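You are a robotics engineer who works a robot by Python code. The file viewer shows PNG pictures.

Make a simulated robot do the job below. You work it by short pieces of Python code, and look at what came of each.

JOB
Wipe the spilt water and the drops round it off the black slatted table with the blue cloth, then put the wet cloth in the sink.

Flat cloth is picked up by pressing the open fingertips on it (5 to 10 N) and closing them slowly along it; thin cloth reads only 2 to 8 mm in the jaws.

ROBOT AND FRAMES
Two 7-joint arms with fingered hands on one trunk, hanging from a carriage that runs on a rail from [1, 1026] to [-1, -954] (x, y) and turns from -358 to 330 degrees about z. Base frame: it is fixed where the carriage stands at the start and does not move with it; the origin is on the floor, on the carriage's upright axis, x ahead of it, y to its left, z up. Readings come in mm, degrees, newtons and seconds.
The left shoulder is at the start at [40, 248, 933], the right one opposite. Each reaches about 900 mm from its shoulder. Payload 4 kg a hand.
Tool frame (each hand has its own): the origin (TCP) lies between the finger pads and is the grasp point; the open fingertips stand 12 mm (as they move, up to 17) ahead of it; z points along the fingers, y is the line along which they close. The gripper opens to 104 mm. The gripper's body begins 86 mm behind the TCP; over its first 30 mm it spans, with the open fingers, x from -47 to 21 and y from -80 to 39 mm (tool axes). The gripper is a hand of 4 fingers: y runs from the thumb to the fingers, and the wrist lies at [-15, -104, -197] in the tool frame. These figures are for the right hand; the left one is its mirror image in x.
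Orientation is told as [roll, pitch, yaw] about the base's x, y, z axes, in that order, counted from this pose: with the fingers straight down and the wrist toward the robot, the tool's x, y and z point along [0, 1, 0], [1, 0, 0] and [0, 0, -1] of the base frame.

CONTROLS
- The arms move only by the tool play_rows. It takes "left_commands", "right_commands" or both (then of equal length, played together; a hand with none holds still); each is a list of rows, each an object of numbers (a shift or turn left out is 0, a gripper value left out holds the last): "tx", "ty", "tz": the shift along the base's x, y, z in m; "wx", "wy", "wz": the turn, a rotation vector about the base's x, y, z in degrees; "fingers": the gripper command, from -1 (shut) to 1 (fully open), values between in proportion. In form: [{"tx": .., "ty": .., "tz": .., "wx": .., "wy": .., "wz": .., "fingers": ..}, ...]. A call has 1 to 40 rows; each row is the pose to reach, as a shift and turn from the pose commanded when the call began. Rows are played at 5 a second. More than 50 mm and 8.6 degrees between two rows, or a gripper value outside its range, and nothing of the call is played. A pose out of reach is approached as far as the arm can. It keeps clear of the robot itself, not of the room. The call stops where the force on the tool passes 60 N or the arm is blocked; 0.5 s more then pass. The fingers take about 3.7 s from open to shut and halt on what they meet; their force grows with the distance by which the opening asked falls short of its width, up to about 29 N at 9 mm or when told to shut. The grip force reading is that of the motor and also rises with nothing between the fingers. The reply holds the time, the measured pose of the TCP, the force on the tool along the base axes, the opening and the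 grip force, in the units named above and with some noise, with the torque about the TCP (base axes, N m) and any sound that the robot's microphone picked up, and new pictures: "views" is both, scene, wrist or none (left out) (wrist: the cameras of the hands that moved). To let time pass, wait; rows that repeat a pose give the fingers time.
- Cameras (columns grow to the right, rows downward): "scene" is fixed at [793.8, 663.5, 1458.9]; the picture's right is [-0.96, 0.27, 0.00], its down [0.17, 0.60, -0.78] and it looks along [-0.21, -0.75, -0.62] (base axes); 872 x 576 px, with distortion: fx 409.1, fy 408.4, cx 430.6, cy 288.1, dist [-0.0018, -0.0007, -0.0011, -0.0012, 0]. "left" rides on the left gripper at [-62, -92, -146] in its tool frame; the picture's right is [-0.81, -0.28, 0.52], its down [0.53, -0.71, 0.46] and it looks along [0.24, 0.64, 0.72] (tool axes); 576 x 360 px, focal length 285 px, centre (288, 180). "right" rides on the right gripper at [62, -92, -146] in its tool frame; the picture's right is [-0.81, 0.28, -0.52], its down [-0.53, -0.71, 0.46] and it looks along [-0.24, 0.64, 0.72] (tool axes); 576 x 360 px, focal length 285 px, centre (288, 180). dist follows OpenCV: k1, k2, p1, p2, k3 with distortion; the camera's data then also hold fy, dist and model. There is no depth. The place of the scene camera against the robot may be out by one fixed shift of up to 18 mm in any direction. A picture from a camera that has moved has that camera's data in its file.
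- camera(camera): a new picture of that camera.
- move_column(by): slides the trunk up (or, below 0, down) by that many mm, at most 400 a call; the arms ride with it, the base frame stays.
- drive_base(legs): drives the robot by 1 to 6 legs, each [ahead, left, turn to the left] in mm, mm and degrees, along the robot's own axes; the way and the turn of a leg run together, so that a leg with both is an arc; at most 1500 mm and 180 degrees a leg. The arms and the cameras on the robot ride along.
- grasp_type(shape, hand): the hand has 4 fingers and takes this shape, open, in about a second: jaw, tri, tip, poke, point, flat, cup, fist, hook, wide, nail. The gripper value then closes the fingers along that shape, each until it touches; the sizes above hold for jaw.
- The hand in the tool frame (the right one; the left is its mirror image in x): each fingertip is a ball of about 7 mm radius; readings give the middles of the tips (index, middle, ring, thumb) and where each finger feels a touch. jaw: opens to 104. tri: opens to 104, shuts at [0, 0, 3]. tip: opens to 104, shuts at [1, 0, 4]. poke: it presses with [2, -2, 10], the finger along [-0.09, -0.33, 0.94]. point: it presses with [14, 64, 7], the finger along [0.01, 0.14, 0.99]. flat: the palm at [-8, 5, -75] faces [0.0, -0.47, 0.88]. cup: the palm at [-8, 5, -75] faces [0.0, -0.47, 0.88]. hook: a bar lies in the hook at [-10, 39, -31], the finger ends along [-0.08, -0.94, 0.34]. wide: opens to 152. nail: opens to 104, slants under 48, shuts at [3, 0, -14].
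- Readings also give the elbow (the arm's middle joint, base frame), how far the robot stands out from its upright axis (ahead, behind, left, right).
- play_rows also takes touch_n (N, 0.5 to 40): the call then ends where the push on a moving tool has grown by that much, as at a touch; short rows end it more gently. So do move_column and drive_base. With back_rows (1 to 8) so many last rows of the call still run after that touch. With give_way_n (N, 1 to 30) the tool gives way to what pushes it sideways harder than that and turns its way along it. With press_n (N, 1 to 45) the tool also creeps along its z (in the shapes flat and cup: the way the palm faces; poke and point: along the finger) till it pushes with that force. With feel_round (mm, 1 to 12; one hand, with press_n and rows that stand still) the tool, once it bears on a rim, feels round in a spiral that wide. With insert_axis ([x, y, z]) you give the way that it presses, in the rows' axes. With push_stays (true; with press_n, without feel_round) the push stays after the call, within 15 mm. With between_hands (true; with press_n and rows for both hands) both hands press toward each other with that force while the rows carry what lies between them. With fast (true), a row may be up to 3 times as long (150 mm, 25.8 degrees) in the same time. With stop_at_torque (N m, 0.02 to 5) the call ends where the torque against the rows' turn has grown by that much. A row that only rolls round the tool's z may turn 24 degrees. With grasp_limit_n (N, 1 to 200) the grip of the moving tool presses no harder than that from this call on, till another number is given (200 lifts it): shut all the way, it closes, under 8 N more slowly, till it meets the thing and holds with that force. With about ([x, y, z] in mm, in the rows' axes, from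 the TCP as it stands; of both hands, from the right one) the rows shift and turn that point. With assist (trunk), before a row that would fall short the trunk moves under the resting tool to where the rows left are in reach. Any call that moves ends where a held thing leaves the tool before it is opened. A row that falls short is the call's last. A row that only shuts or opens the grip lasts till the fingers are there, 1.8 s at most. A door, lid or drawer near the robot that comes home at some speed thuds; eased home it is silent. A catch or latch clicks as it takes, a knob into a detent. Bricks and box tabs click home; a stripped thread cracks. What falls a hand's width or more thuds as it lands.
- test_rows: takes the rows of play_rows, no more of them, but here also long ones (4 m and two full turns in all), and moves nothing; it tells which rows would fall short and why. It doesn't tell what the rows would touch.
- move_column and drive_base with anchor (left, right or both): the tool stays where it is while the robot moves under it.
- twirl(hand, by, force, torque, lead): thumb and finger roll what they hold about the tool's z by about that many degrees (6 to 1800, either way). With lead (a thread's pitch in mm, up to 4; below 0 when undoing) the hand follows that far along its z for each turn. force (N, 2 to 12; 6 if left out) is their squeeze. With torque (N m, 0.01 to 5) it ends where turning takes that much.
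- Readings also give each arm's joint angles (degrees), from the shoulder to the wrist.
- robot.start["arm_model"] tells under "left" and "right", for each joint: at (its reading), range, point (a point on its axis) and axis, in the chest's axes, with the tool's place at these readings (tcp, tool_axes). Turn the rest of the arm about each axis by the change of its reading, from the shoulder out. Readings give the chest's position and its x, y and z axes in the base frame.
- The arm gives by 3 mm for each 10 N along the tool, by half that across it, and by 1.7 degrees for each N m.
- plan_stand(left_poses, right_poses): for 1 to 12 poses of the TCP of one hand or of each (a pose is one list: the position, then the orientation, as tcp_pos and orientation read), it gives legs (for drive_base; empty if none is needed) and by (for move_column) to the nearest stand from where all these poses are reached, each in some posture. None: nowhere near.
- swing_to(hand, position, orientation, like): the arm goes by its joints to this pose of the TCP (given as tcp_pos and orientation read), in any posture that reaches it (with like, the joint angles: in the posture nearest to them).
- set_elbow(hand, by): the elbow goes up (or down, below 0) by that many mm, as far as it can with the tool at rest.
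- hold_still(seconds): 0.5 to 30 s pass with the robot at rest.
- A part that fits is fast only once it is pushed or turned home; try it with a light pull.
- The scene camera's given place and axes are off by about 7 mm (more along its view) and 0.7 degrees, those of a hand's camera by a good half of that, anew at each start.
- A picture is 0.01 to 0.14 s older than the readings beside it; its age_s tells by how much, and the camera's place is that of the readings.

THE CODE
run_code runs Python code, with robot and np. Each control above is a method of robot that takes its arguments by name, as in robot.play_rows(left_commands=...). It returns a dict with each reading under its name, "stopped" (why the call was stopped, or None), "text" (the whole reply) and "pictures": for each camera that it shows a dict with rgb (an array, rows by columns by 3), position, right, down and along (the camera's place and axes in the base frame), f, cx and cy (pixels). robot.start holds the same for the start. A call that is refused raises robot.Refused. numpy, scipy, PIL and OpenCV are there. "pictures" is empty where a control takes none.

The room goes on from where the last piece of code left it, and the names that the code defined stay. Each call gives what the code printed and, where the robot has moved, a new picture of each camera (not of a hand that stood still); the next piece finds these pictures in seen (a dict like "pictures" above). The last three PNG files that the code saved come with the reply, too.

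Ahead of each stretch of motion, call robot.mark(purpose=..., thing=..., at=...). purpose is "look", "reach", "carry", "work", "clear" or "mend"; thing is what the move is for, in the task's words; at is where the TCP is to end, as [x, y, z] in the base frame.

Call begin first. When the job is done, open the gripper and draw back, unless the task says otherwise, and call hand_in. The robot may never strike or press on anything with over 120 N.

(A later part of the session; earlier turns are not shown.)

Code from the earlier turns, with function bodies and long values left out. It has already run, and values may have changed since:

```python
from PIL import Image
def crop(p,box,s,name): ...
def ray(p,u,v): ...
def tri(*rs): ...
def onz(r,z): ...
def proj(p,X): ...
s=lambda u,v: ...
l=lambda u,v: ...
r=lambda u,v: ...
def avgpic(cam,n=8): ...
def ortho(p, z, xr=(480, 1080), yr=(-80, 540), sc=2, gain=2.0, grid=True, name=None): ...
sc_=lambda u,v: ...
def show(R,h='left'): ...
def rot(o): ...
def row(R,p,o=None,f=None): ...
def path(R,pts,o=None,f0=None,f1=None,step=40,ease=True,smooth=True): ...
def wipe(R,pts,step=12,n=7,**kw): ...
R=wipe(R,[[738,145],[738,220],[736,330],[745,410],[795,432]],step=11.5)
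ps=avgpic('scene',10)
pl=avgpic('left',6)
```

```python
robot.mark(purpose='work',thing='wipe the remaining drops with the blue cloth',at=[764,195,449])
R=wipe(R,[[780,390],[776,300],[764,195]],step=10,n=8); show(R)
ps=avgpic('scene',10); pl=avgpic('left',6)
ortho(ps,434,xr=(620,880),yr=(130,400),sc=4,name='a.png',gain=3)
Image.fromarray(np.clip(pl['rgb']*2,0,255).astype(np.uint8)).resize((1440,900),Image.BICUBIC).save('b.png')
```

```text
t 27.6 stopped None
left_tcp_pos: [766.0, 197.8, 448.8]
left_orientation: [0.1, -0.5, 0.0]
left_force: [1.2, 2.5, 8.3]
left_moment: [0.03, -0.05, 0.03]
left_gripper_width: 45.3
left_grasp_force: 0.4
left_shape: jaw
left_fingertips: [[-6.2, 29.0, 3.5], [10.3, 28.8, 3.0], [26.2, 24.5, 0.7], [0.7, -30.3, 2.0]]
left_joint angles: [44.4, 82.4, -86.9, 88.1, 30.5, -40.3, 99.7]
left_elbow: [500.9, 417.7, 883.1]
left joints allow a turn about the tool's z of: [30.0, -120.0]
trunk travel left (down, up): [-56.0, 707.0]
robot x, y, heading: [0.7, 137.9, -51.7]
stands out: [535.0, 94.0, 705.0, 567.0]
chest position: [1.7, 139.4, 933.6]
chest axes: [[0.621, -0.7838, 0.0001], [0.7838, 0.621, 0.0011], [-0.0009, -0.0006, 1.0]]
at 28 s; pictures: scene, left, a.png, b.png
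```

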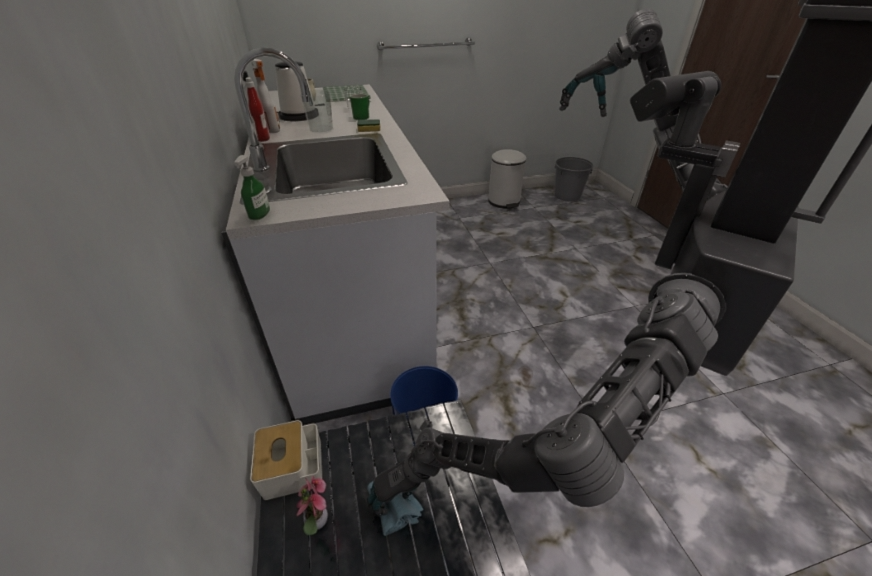

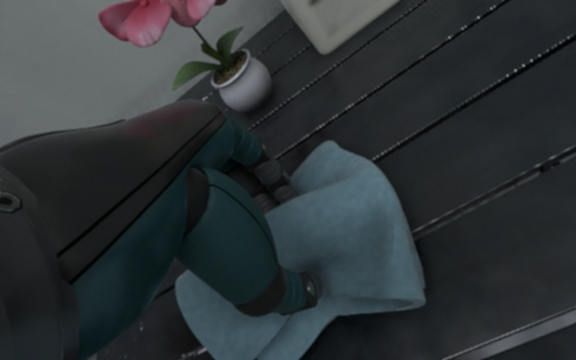

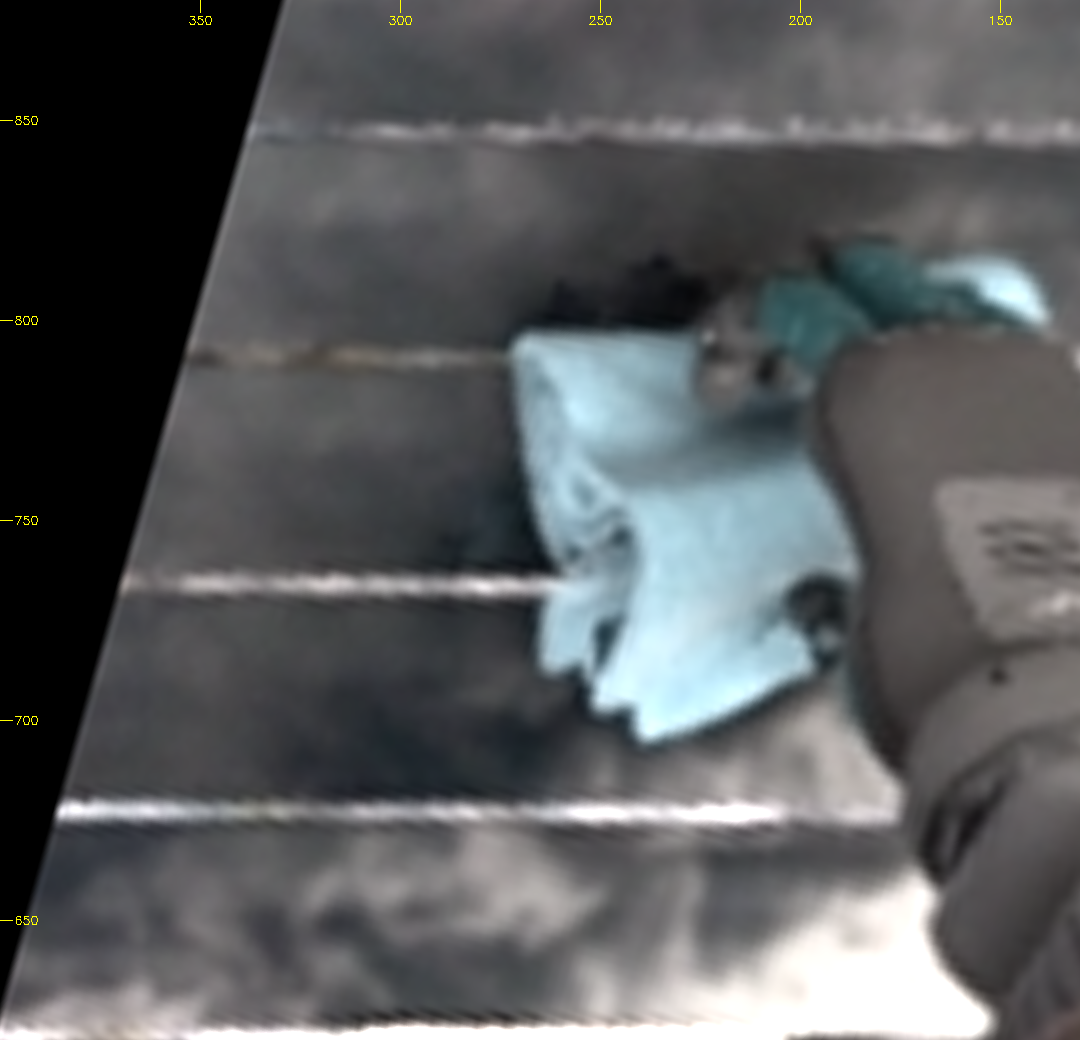

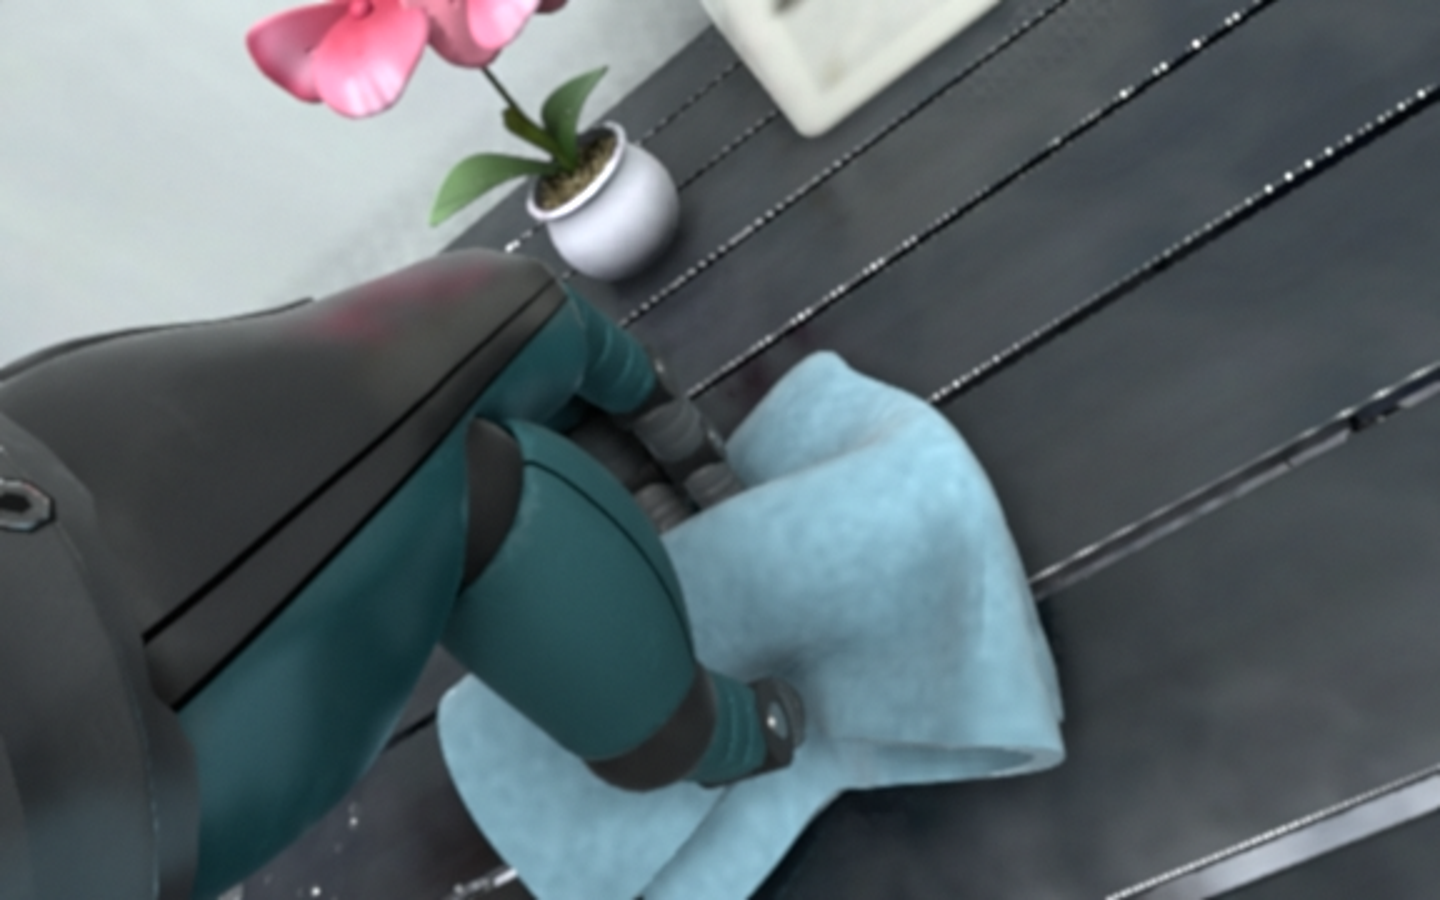

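```python
for uv in [(352,820),(316,890),(280,882),(352,806),(460,890)]:
    print(onz(ray(pl,uv[0]/2.5,uv[1]/2.5),433))
ortho(pl,433,xr=(660,880),yr=(230,520),sc=4,name='a.png',gain=3)
Image.fromarray(np.clip(pl['rgb']*3,0,255).astype(np.uint8)).crop((70,270,230,360)).resize((1280,720),Image.BICUBIC).save('b.png')
```

```text
[772.  354.7 433. ]
[756.7 370.  433. ]
[765.6 389.2 433. ]
[776.6 355.1 433. ]
[735.2 307.4 433. ]
at 28 s; pictures: a.png, b.png
```

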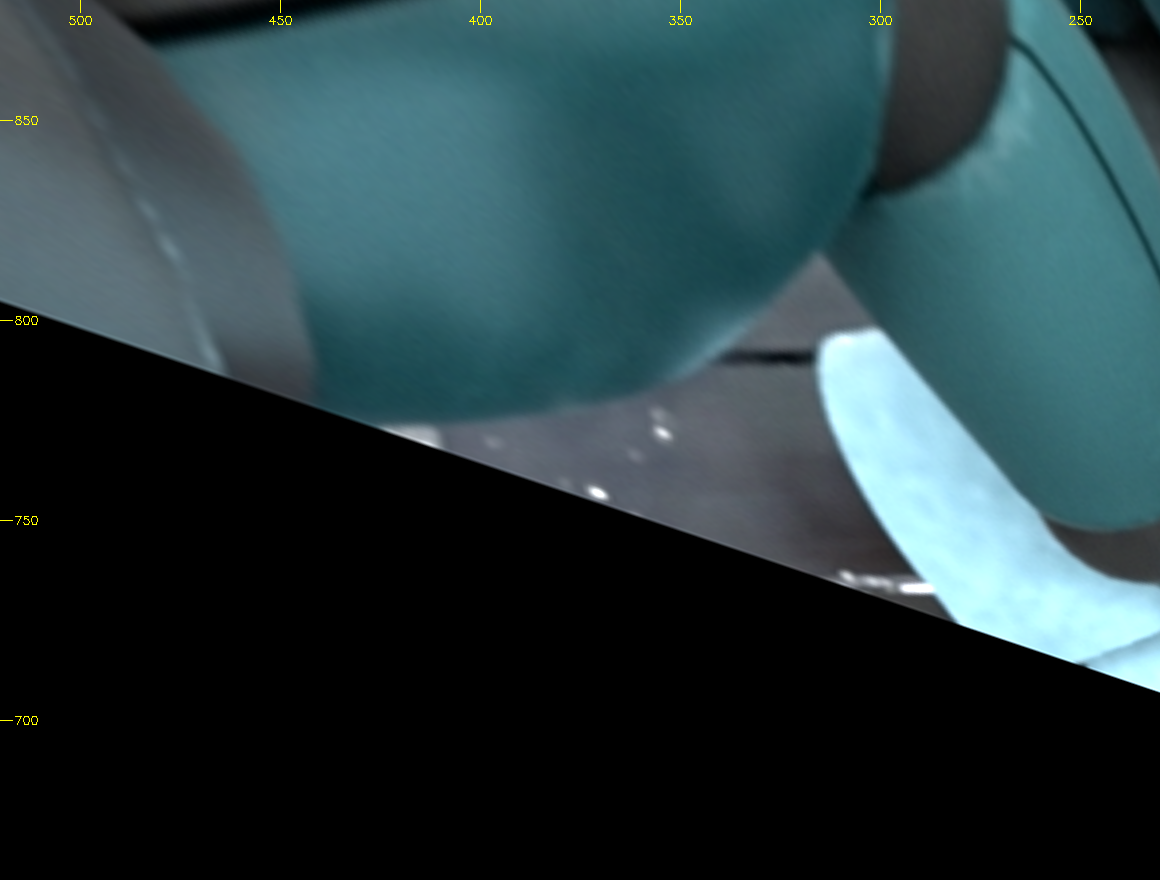

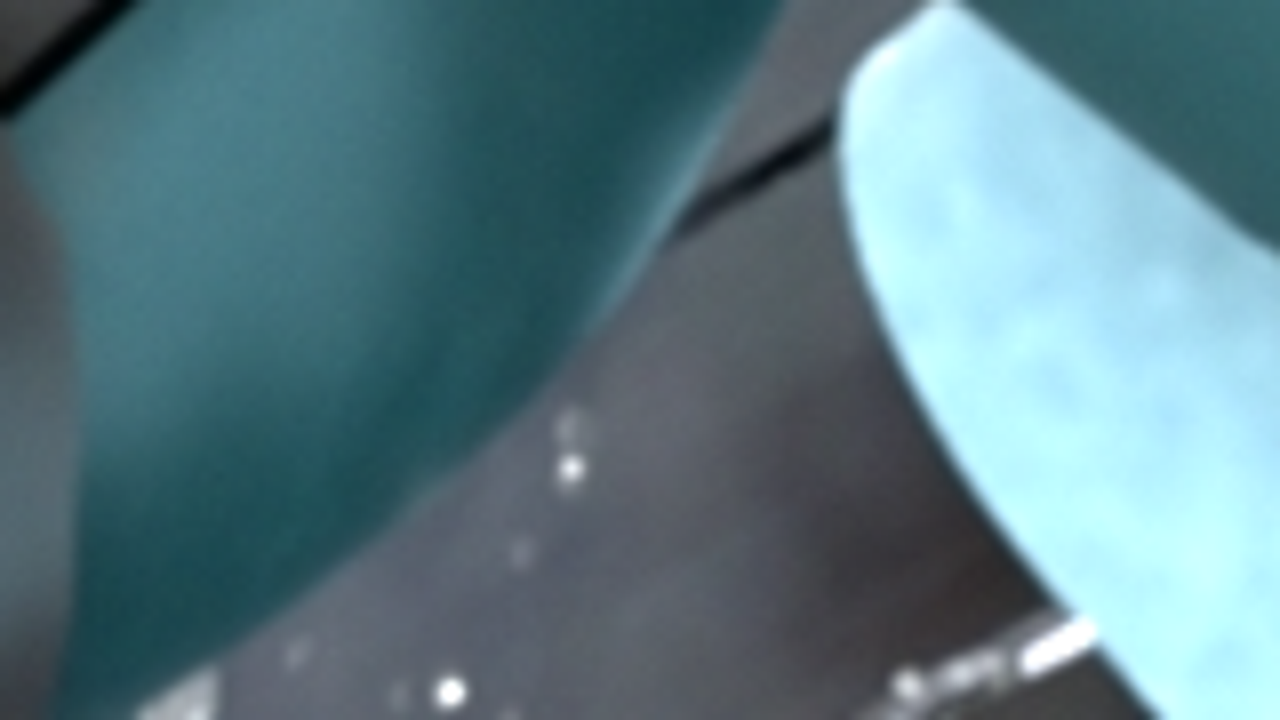

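```python
robot.mark(purpose='work',thing='wipe the remaining drops with the blue cloth',at=[685,432,449])
z=R['left_tcp_pos'][2]
rows=path(R,[[795,290,z],[800,400,z],[800,440,z],[765,440,z],[685,432,z]],step=9.5)
print(len(rows))
# turn the hand a little in the last stretch so its camera faces the wiped end
n=len(rows)
for i,q in enumerate(rows): q['wz']=float(22*np.clip((i-(n-13))/12,0,1))
t=robot.test_rows(left_commands=rows)['text']; print(t)
if t.startswith('every'):
    R=robot.play_rows(left_commands=rows,press_n=8,views='both'); show(R)
    ps=avgpic('scene',10); pl=avgpic('left',6)
    ortho(ps,434,xr=(620,880),yr=(110,400),sc=4,name='a.png',gain=3)
    Image.fromarray(np.clip(pl['rgb']*2,0,255).astype(np.uint8)).resize((1440,900),Image.BICUBIC).save('b.png')
    ortho(pl,433,xr=(620,900),yr=(230,520),sc=4,name='c.png',gain=3)
```

```text
40
every row is in reach
left fingertips at the last pose, as now bent (base frame): [[711.0, 434.0, 440.0], [705.0, 450.0, 441.0], [694.0, 463.0, 444.0], [654.0, 419.0, 442.0]]
t 36.2 stopped None
left_tcp_pos: [686.7, 430.0, 447.1]
left_orientation: [-0.2, -0.9, 22.0]
left_force: [2.2, -0.2, 7.6]
left_moment: [0.08, -0.23, -0.05]
left_gripper_width: 43.3
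left_grasp_force: 0.5
left_shape: jaw
left_fingertips: [[-6.0, 27.8, 3.7], [10.9, 27.6, 3.2], [27.1, 22.5, -0.4], [0.2, -30.0, 2.1]]
left_joint angles: [39.4, 102.5, -105.0, 99.4, 13.7, -35.0, 138.6]
left_elbow: [454.7, 488.7, 960.1]
left joints allow a turn about the tool's z of: [30.0, -130.0]
trunk travel left (down, up): [-56.0, 707.0]
robot x, y, heading: [0.7, 137.9, -51.7]
stands out: [536.0, 94.0, 785.0, 567.0]
chest position: [2.2, 138.9, 933.6]
chest axes: [[0.621, -0.7838, 0.0007], [0.7838, 0.621, 0.0012], [-0.0013, -0.0002, 1.0]]
at 36 s; pictures: scene, left, a.png, b.png, c.png
```

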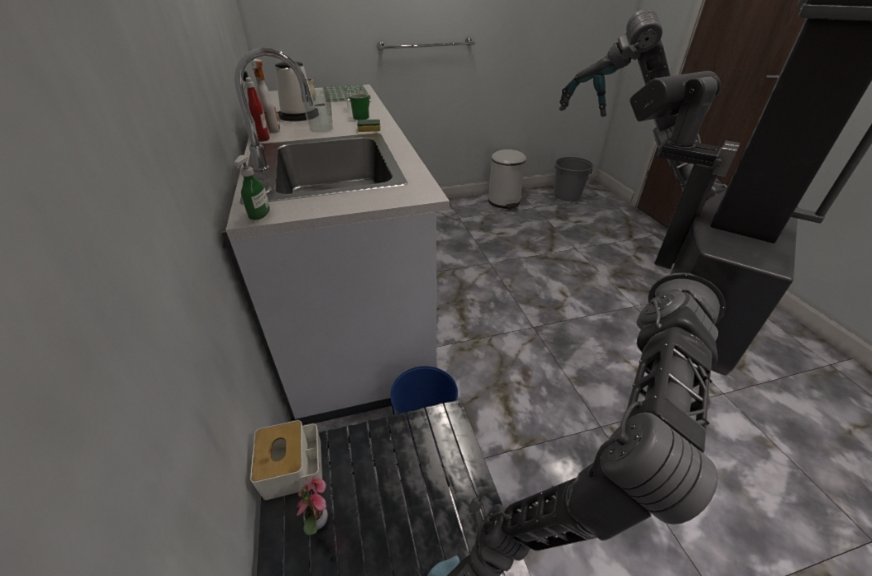

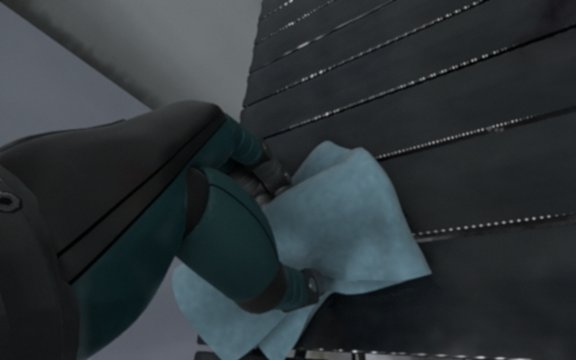

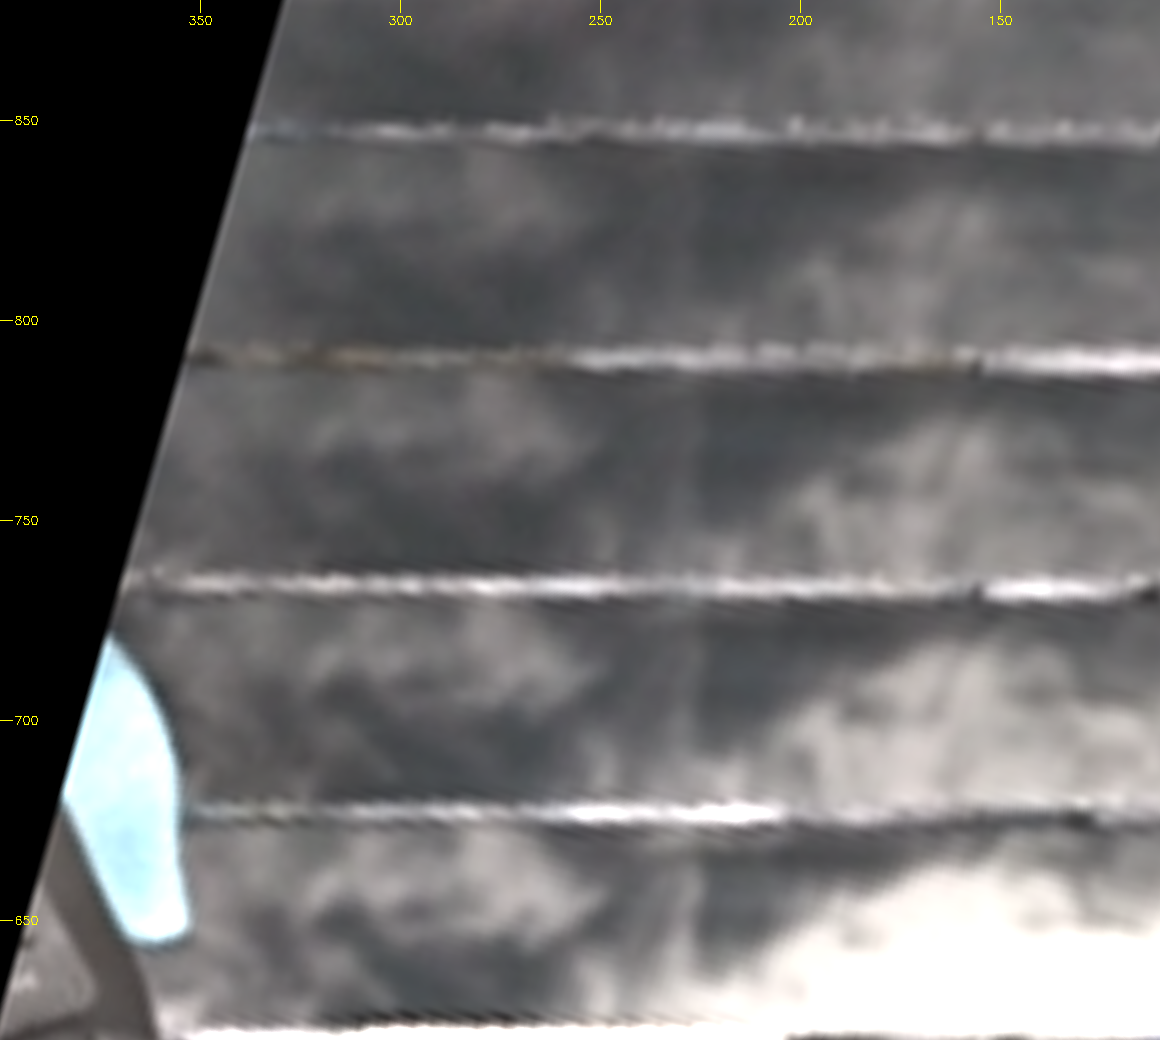

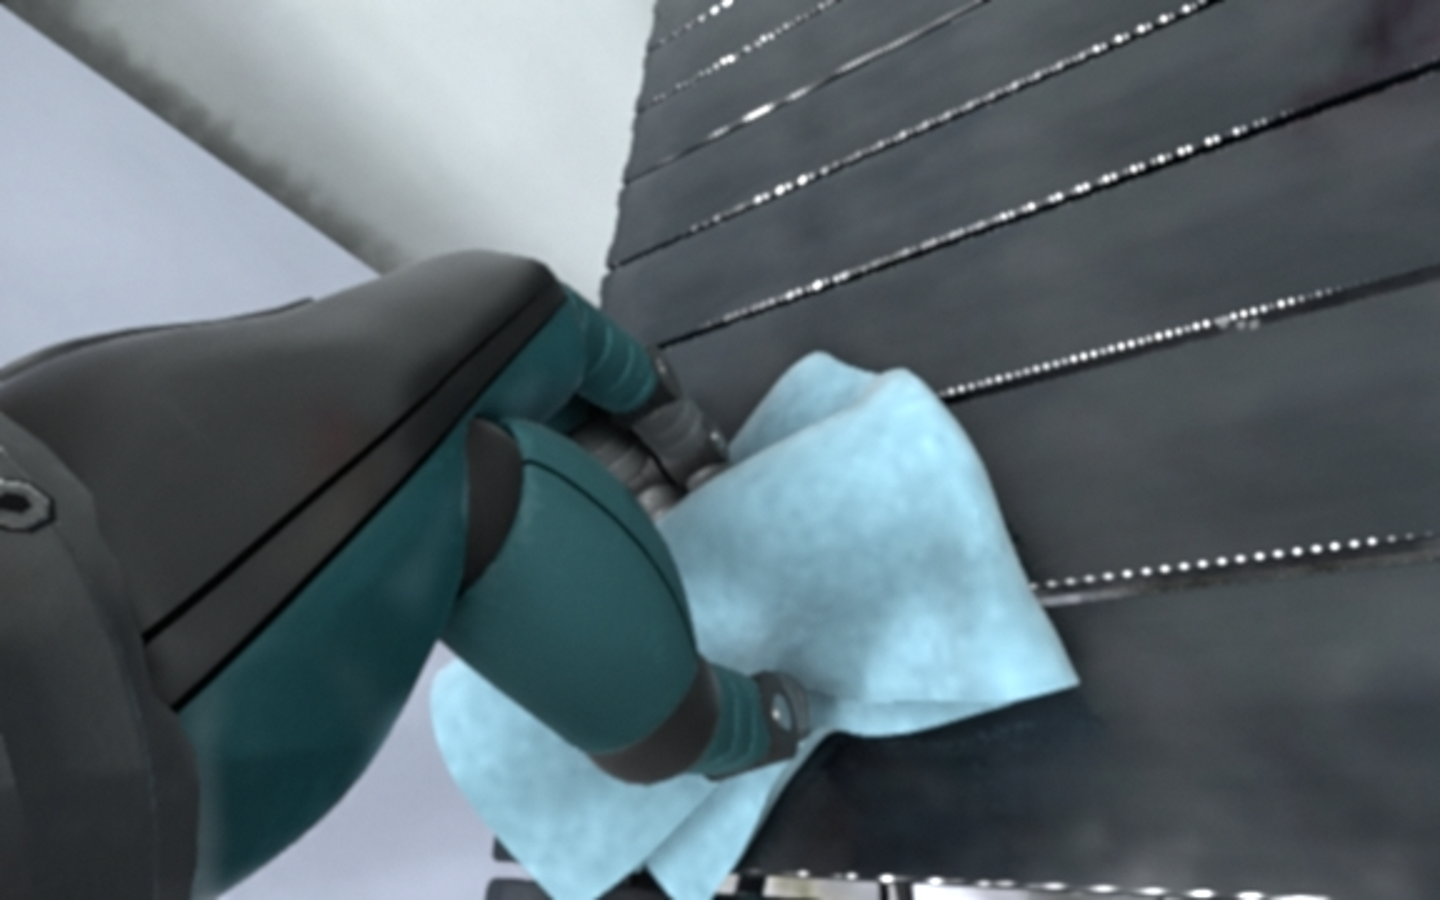

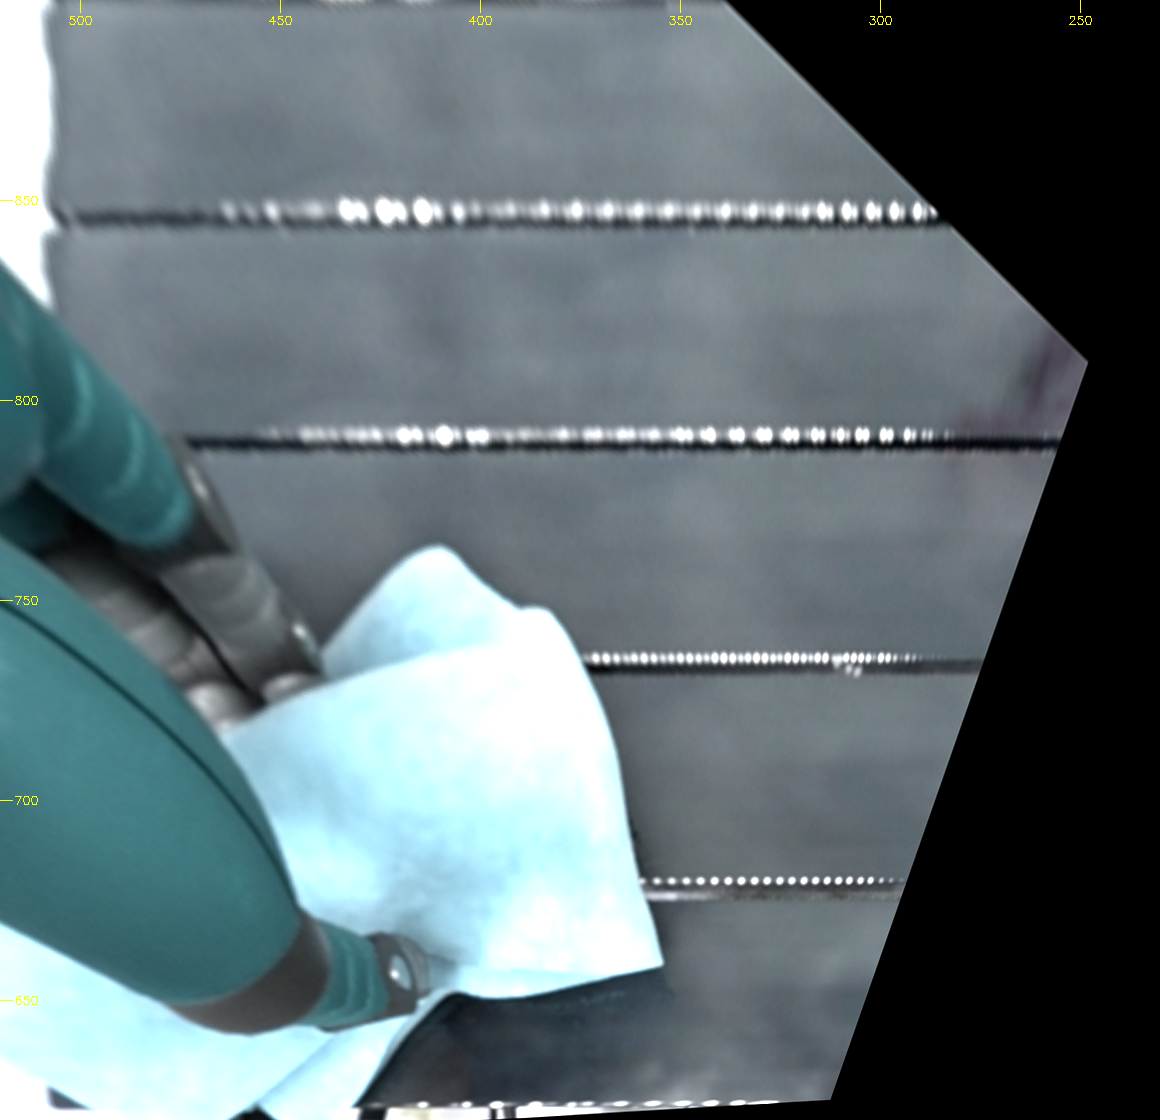

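```python
robot.mark(purpose='work',thing='wipe the last drops with the blue cloth',at=[704,235,448])
z=R['left_tcp_pos'][2]
rows=path(R,[[704,405,z],[705,330,z],[704,235,z]],step=8.5)
n=len(rows)
for i,q in enumerate(rows): q['wz']=float(-22*np.clip((i+1)/16,0,1))
R=robot.play_rows(left_commands=rows,press_n=8,views='both'); show(R)
def looks(xr=(600,900),yr=(150,520)):
    global ps,pl
    ps=avgpic('scene',10); pl=avgpic('left',8)
    ortho(ps,434,xr=(600,880),yr=(110,400),sc=4,name='a.png',gain=3)
    Image.fromarray(np.clip(pl['rgb']*2,0,255).astype(np.uint8)).resize((1440,900),Image.BICUBIC).save('b.png')
    ortho(pl,433,xr=xr,yr=yr,sc=3,name='c.png',gain=3)
looks()
```

```text
t 41.8 stopped None
left_tcp_pos: [702.2, 235.7, 446.7]
left_orientation: [0.2, -0.4, 0.2]
left_force: [0.1, 1.9, 7.3]
left_moment: [0.05, -0.16, 0.01]
left_gripper_width: 40.0
left_grasp_force: 0.4
left_shape: jaw
left_fingertips: [[-6.6, 26.0, 3.0], [11.0, 25.0, 3.2], [26.7, 21.0, 0.2], [-0.3, -30.1, 3.2]]
left_joint angles: [41.9, 90.6, -92.1, 101.8, 19.1, -42.4, 113.7]
left_elbow: [485.3, 452.7, 913.9]
left joints allow a turn about the tool's z of: [360.0, -120.0]
trunk travel left (down, up): [-56.0, 707.0]
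robot x, y, heading: [0.7, 137.9, -51.7]
stands out: [535.0, 94.0, 676.0, 568.0]
chest position: [1.2, 139.2, 933.5]
chest axes: [[0.621, -0.7838, 0.0], [0.7838, 0.621, 0.0007], [-0.0005, -0.0004, 1.0]]
at 42 s; pictures: scene, left, a.png, b.png, c.png
```

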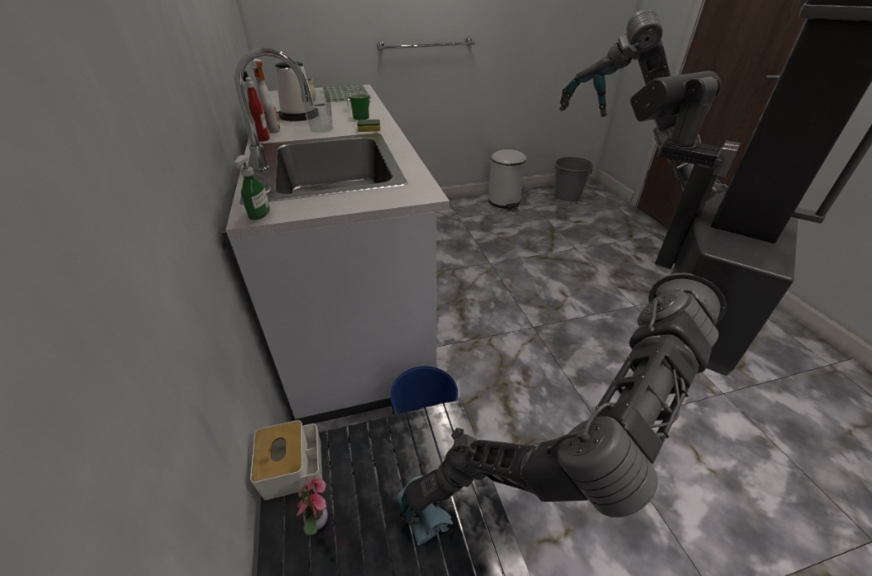

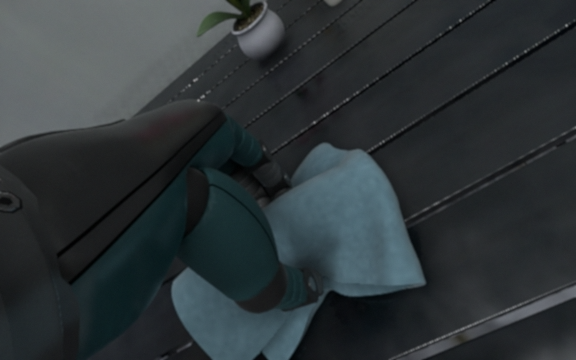

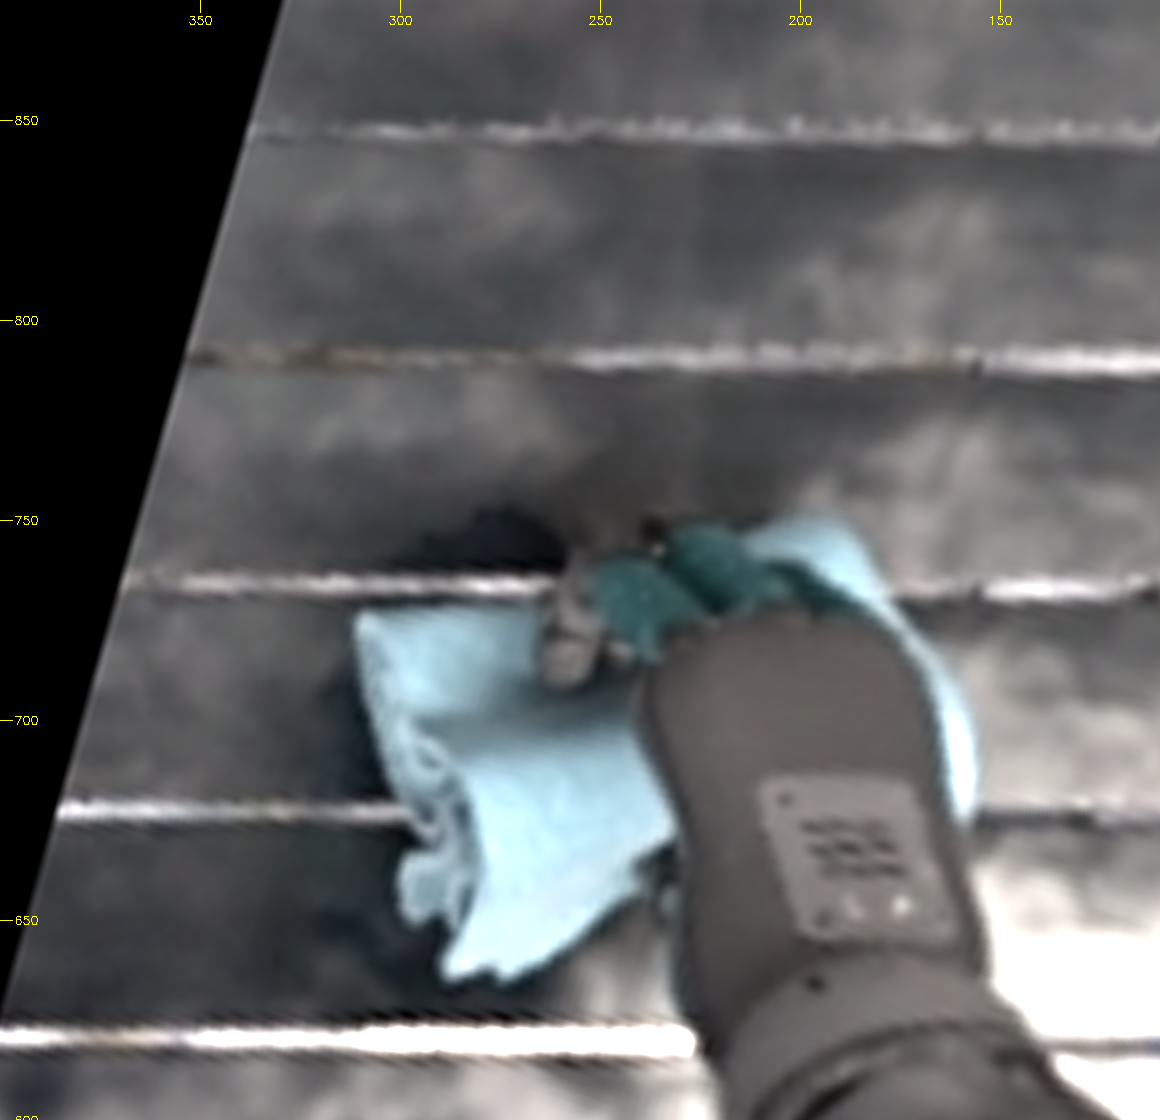

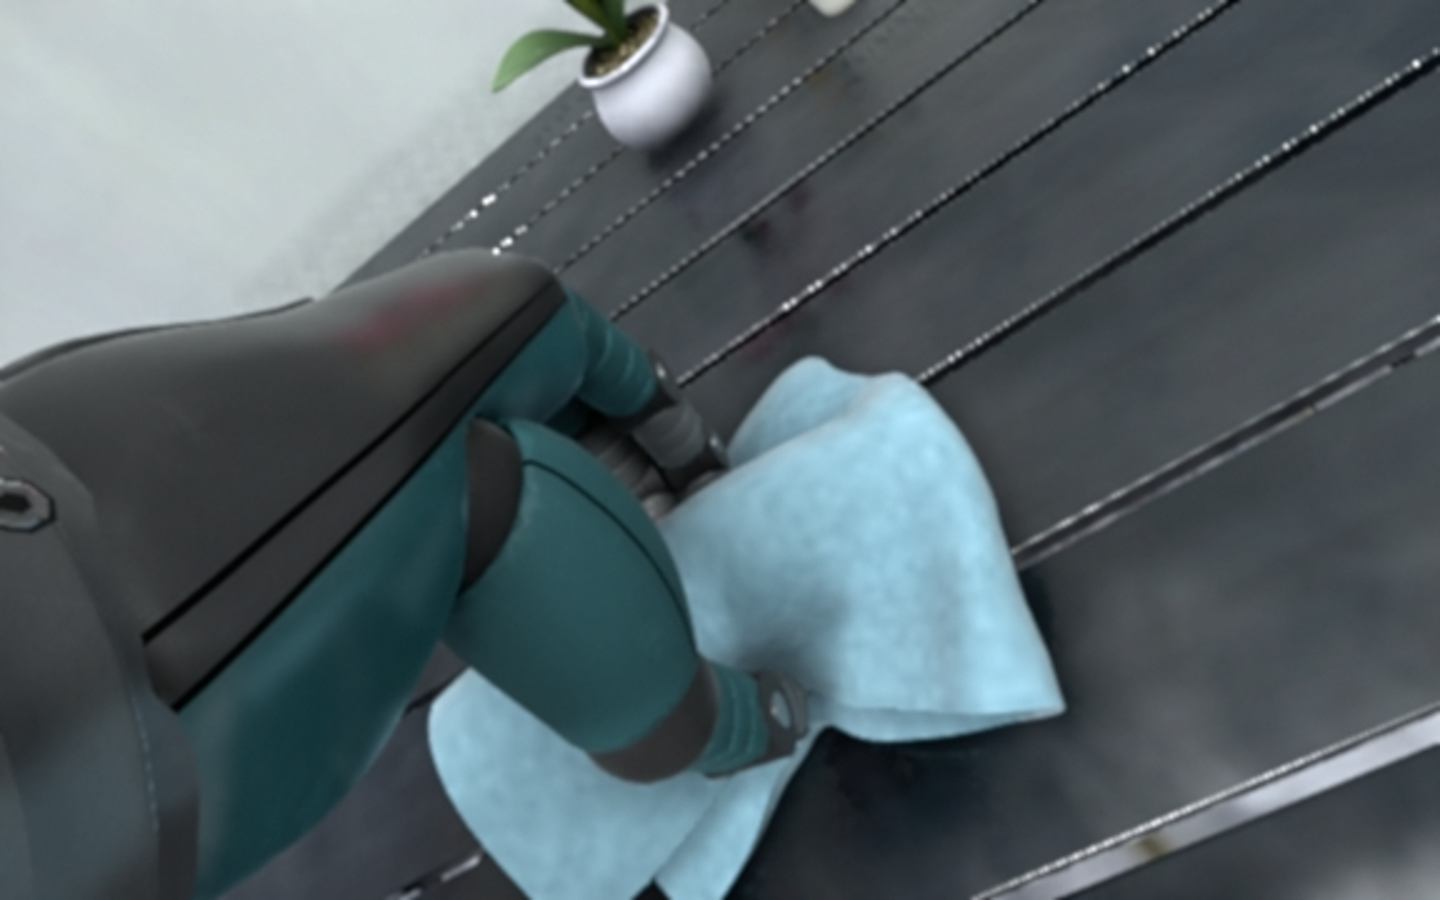

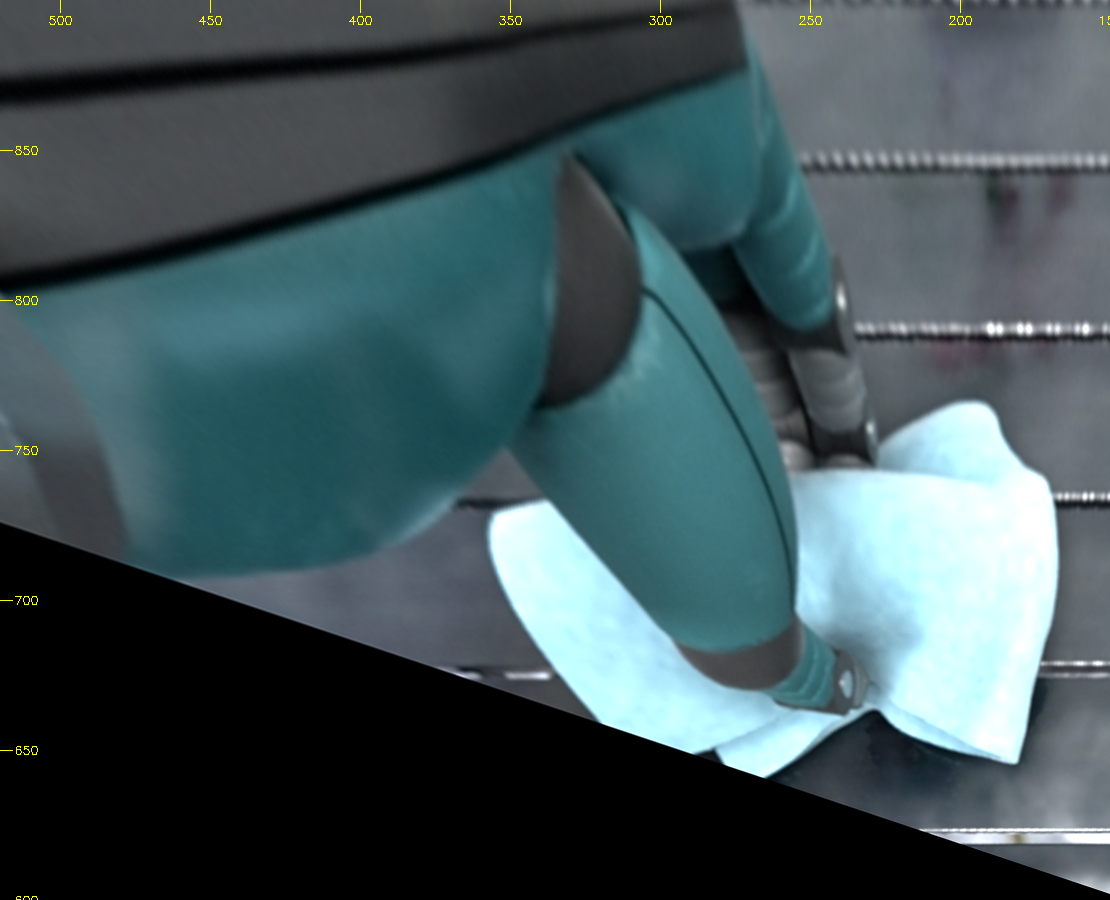

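```python
robot.mark(purpose='reach',thing='wet blue cloth',at=[702,236,447])
rows=[dict(fingers=float(f)) for f in np.linspace(-0.3,-1,8)]+[dict(fingers=-1)]
R=robot.play_rows(left_commands=rows,press_n=6,grasp_limit_n=14,views='both'); show(R)
crop(R['pictures']['scene'],(360,440,500,570),6,'a.png')
```

```text
t 43.9 stopped None
left_tcp_pos: [701.8, 234.1, 447.2]
left_orientation: [0.1, -0.4, 0.0]
left_force: [1.0, 0.2, 6.3]
left_mean force: [1.44, 0.32, 6.19]
left_moment: [0.03, -0.1, -0.02]
left_gripper_width: 21.2
left_grasp_force: 14.3
left_shape: jaw
left_fingertips: [[-6.3, 17.3, 2.8], [10.9, 17.4, 2.7], [28.8, 14.2, 1.3], [-0.2, -15.4, 2.0]]
left_joint angles: [42.0, 90.5, -92.0, 101.8, 19.3, -42.3, 113.4]
left_elbow: [485.3, 452.7, 913.9]
left joints allow a turn about the tool's z of: [360.0, -120.0]
trunk travel left (down, up): [-56.0, 707.0]
robot x, y, heading: [0.7, 137.9, -51.7]
stands out: [535.0, 94.0, 671.0, 567.0]
chest position: [2.0, 140.1, 934.0]
chest axes: [[0.621, -0.7838, 0.0004], [0.7838, 0.621, 0.0008], [-0.0009, -0.0002, 1.0]]
at 44 s; pictures: scene, left, a.png
```

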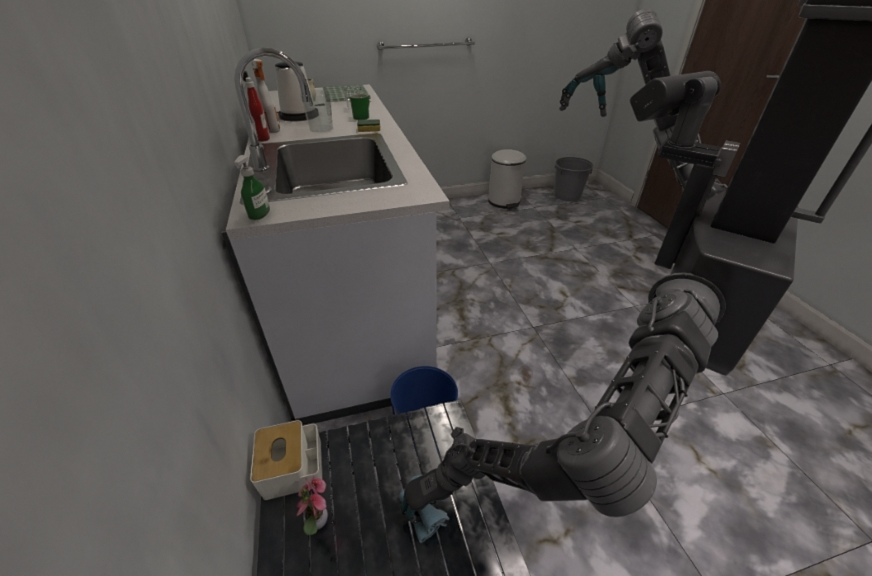

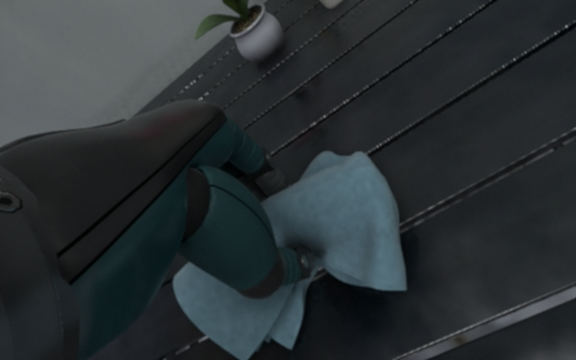

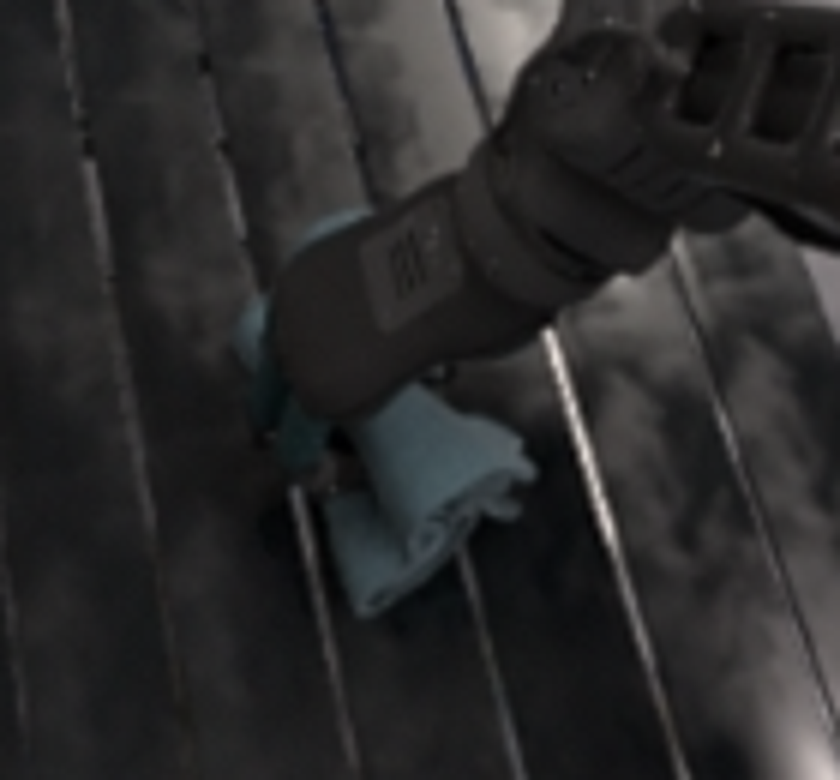

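```python
robot.mark(purpose='carry',thing='wet blue cloth',at=[705,240,820])
rows=[row(R,[702,234,z]) for z in (455,468,488,515,550,590,630,670,710,750)]+[row(R,[704,238,785]),row(R,[705,240,808]),row(R,[705,240,820])]
t=robot.test_rows(left_commands=rows)['text']; print(t)
if t.startswith('every'):
    R=robot.play_rows(left_commands=rows,views='both'); show(R)
    looks(xr=(560,900),yr=(100,520))
```

```text
every row is in reach
left fingertips at the last pose, as now bent (base frame): [[719.0, 235.0, 813.0], [720.0, 251.0, 814.0], [717.0, 268.0, 816.0], [688.0, 240.0, 815.0]]
t 47.1 stopped None
left_tcp_pos: [702.1, 240.9, 818.1]
left_orientation: [0.1, 0.0, 0.1]
left_force: [0.6, 0.3, -0.9]
left_moment: [0.01, 0.0, -0.02]
left_gripper_width: 13.9
left_grasp_force: 13.9
left_shape: jaw
left_fingertips: [[-6.1, 14.8, 3.9], [11.5, 14.1, 3.6], [26.8, 10.0, 0.8], [-1.0, -14.5, 2.0]]
left_joint angles: [54.9, 122.1, -54.0, 121.2, 74.8, -66.1, 64.2]
left_elbow: [376.5, 528.7, 1036.6]
left joints allow a turn about the tool's z of: [140.0, -60.0]
trunk travel left (down, up): [-56.0, 707.0]
robot x, y, heading: [0.7, 137.9, -51.7]
stands out: [535.0, 134.0, 673.0, 568.0]
chest position: [-0.2, 139.0, 932.5]
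chest axes: [[0.621, -0.7838, 0.0], [0.7838, 0.621, 0.0], [0.0, 0.0, 1.0]]
at 47 s; pictures: scene, left, a.png, b.png, c.png
```

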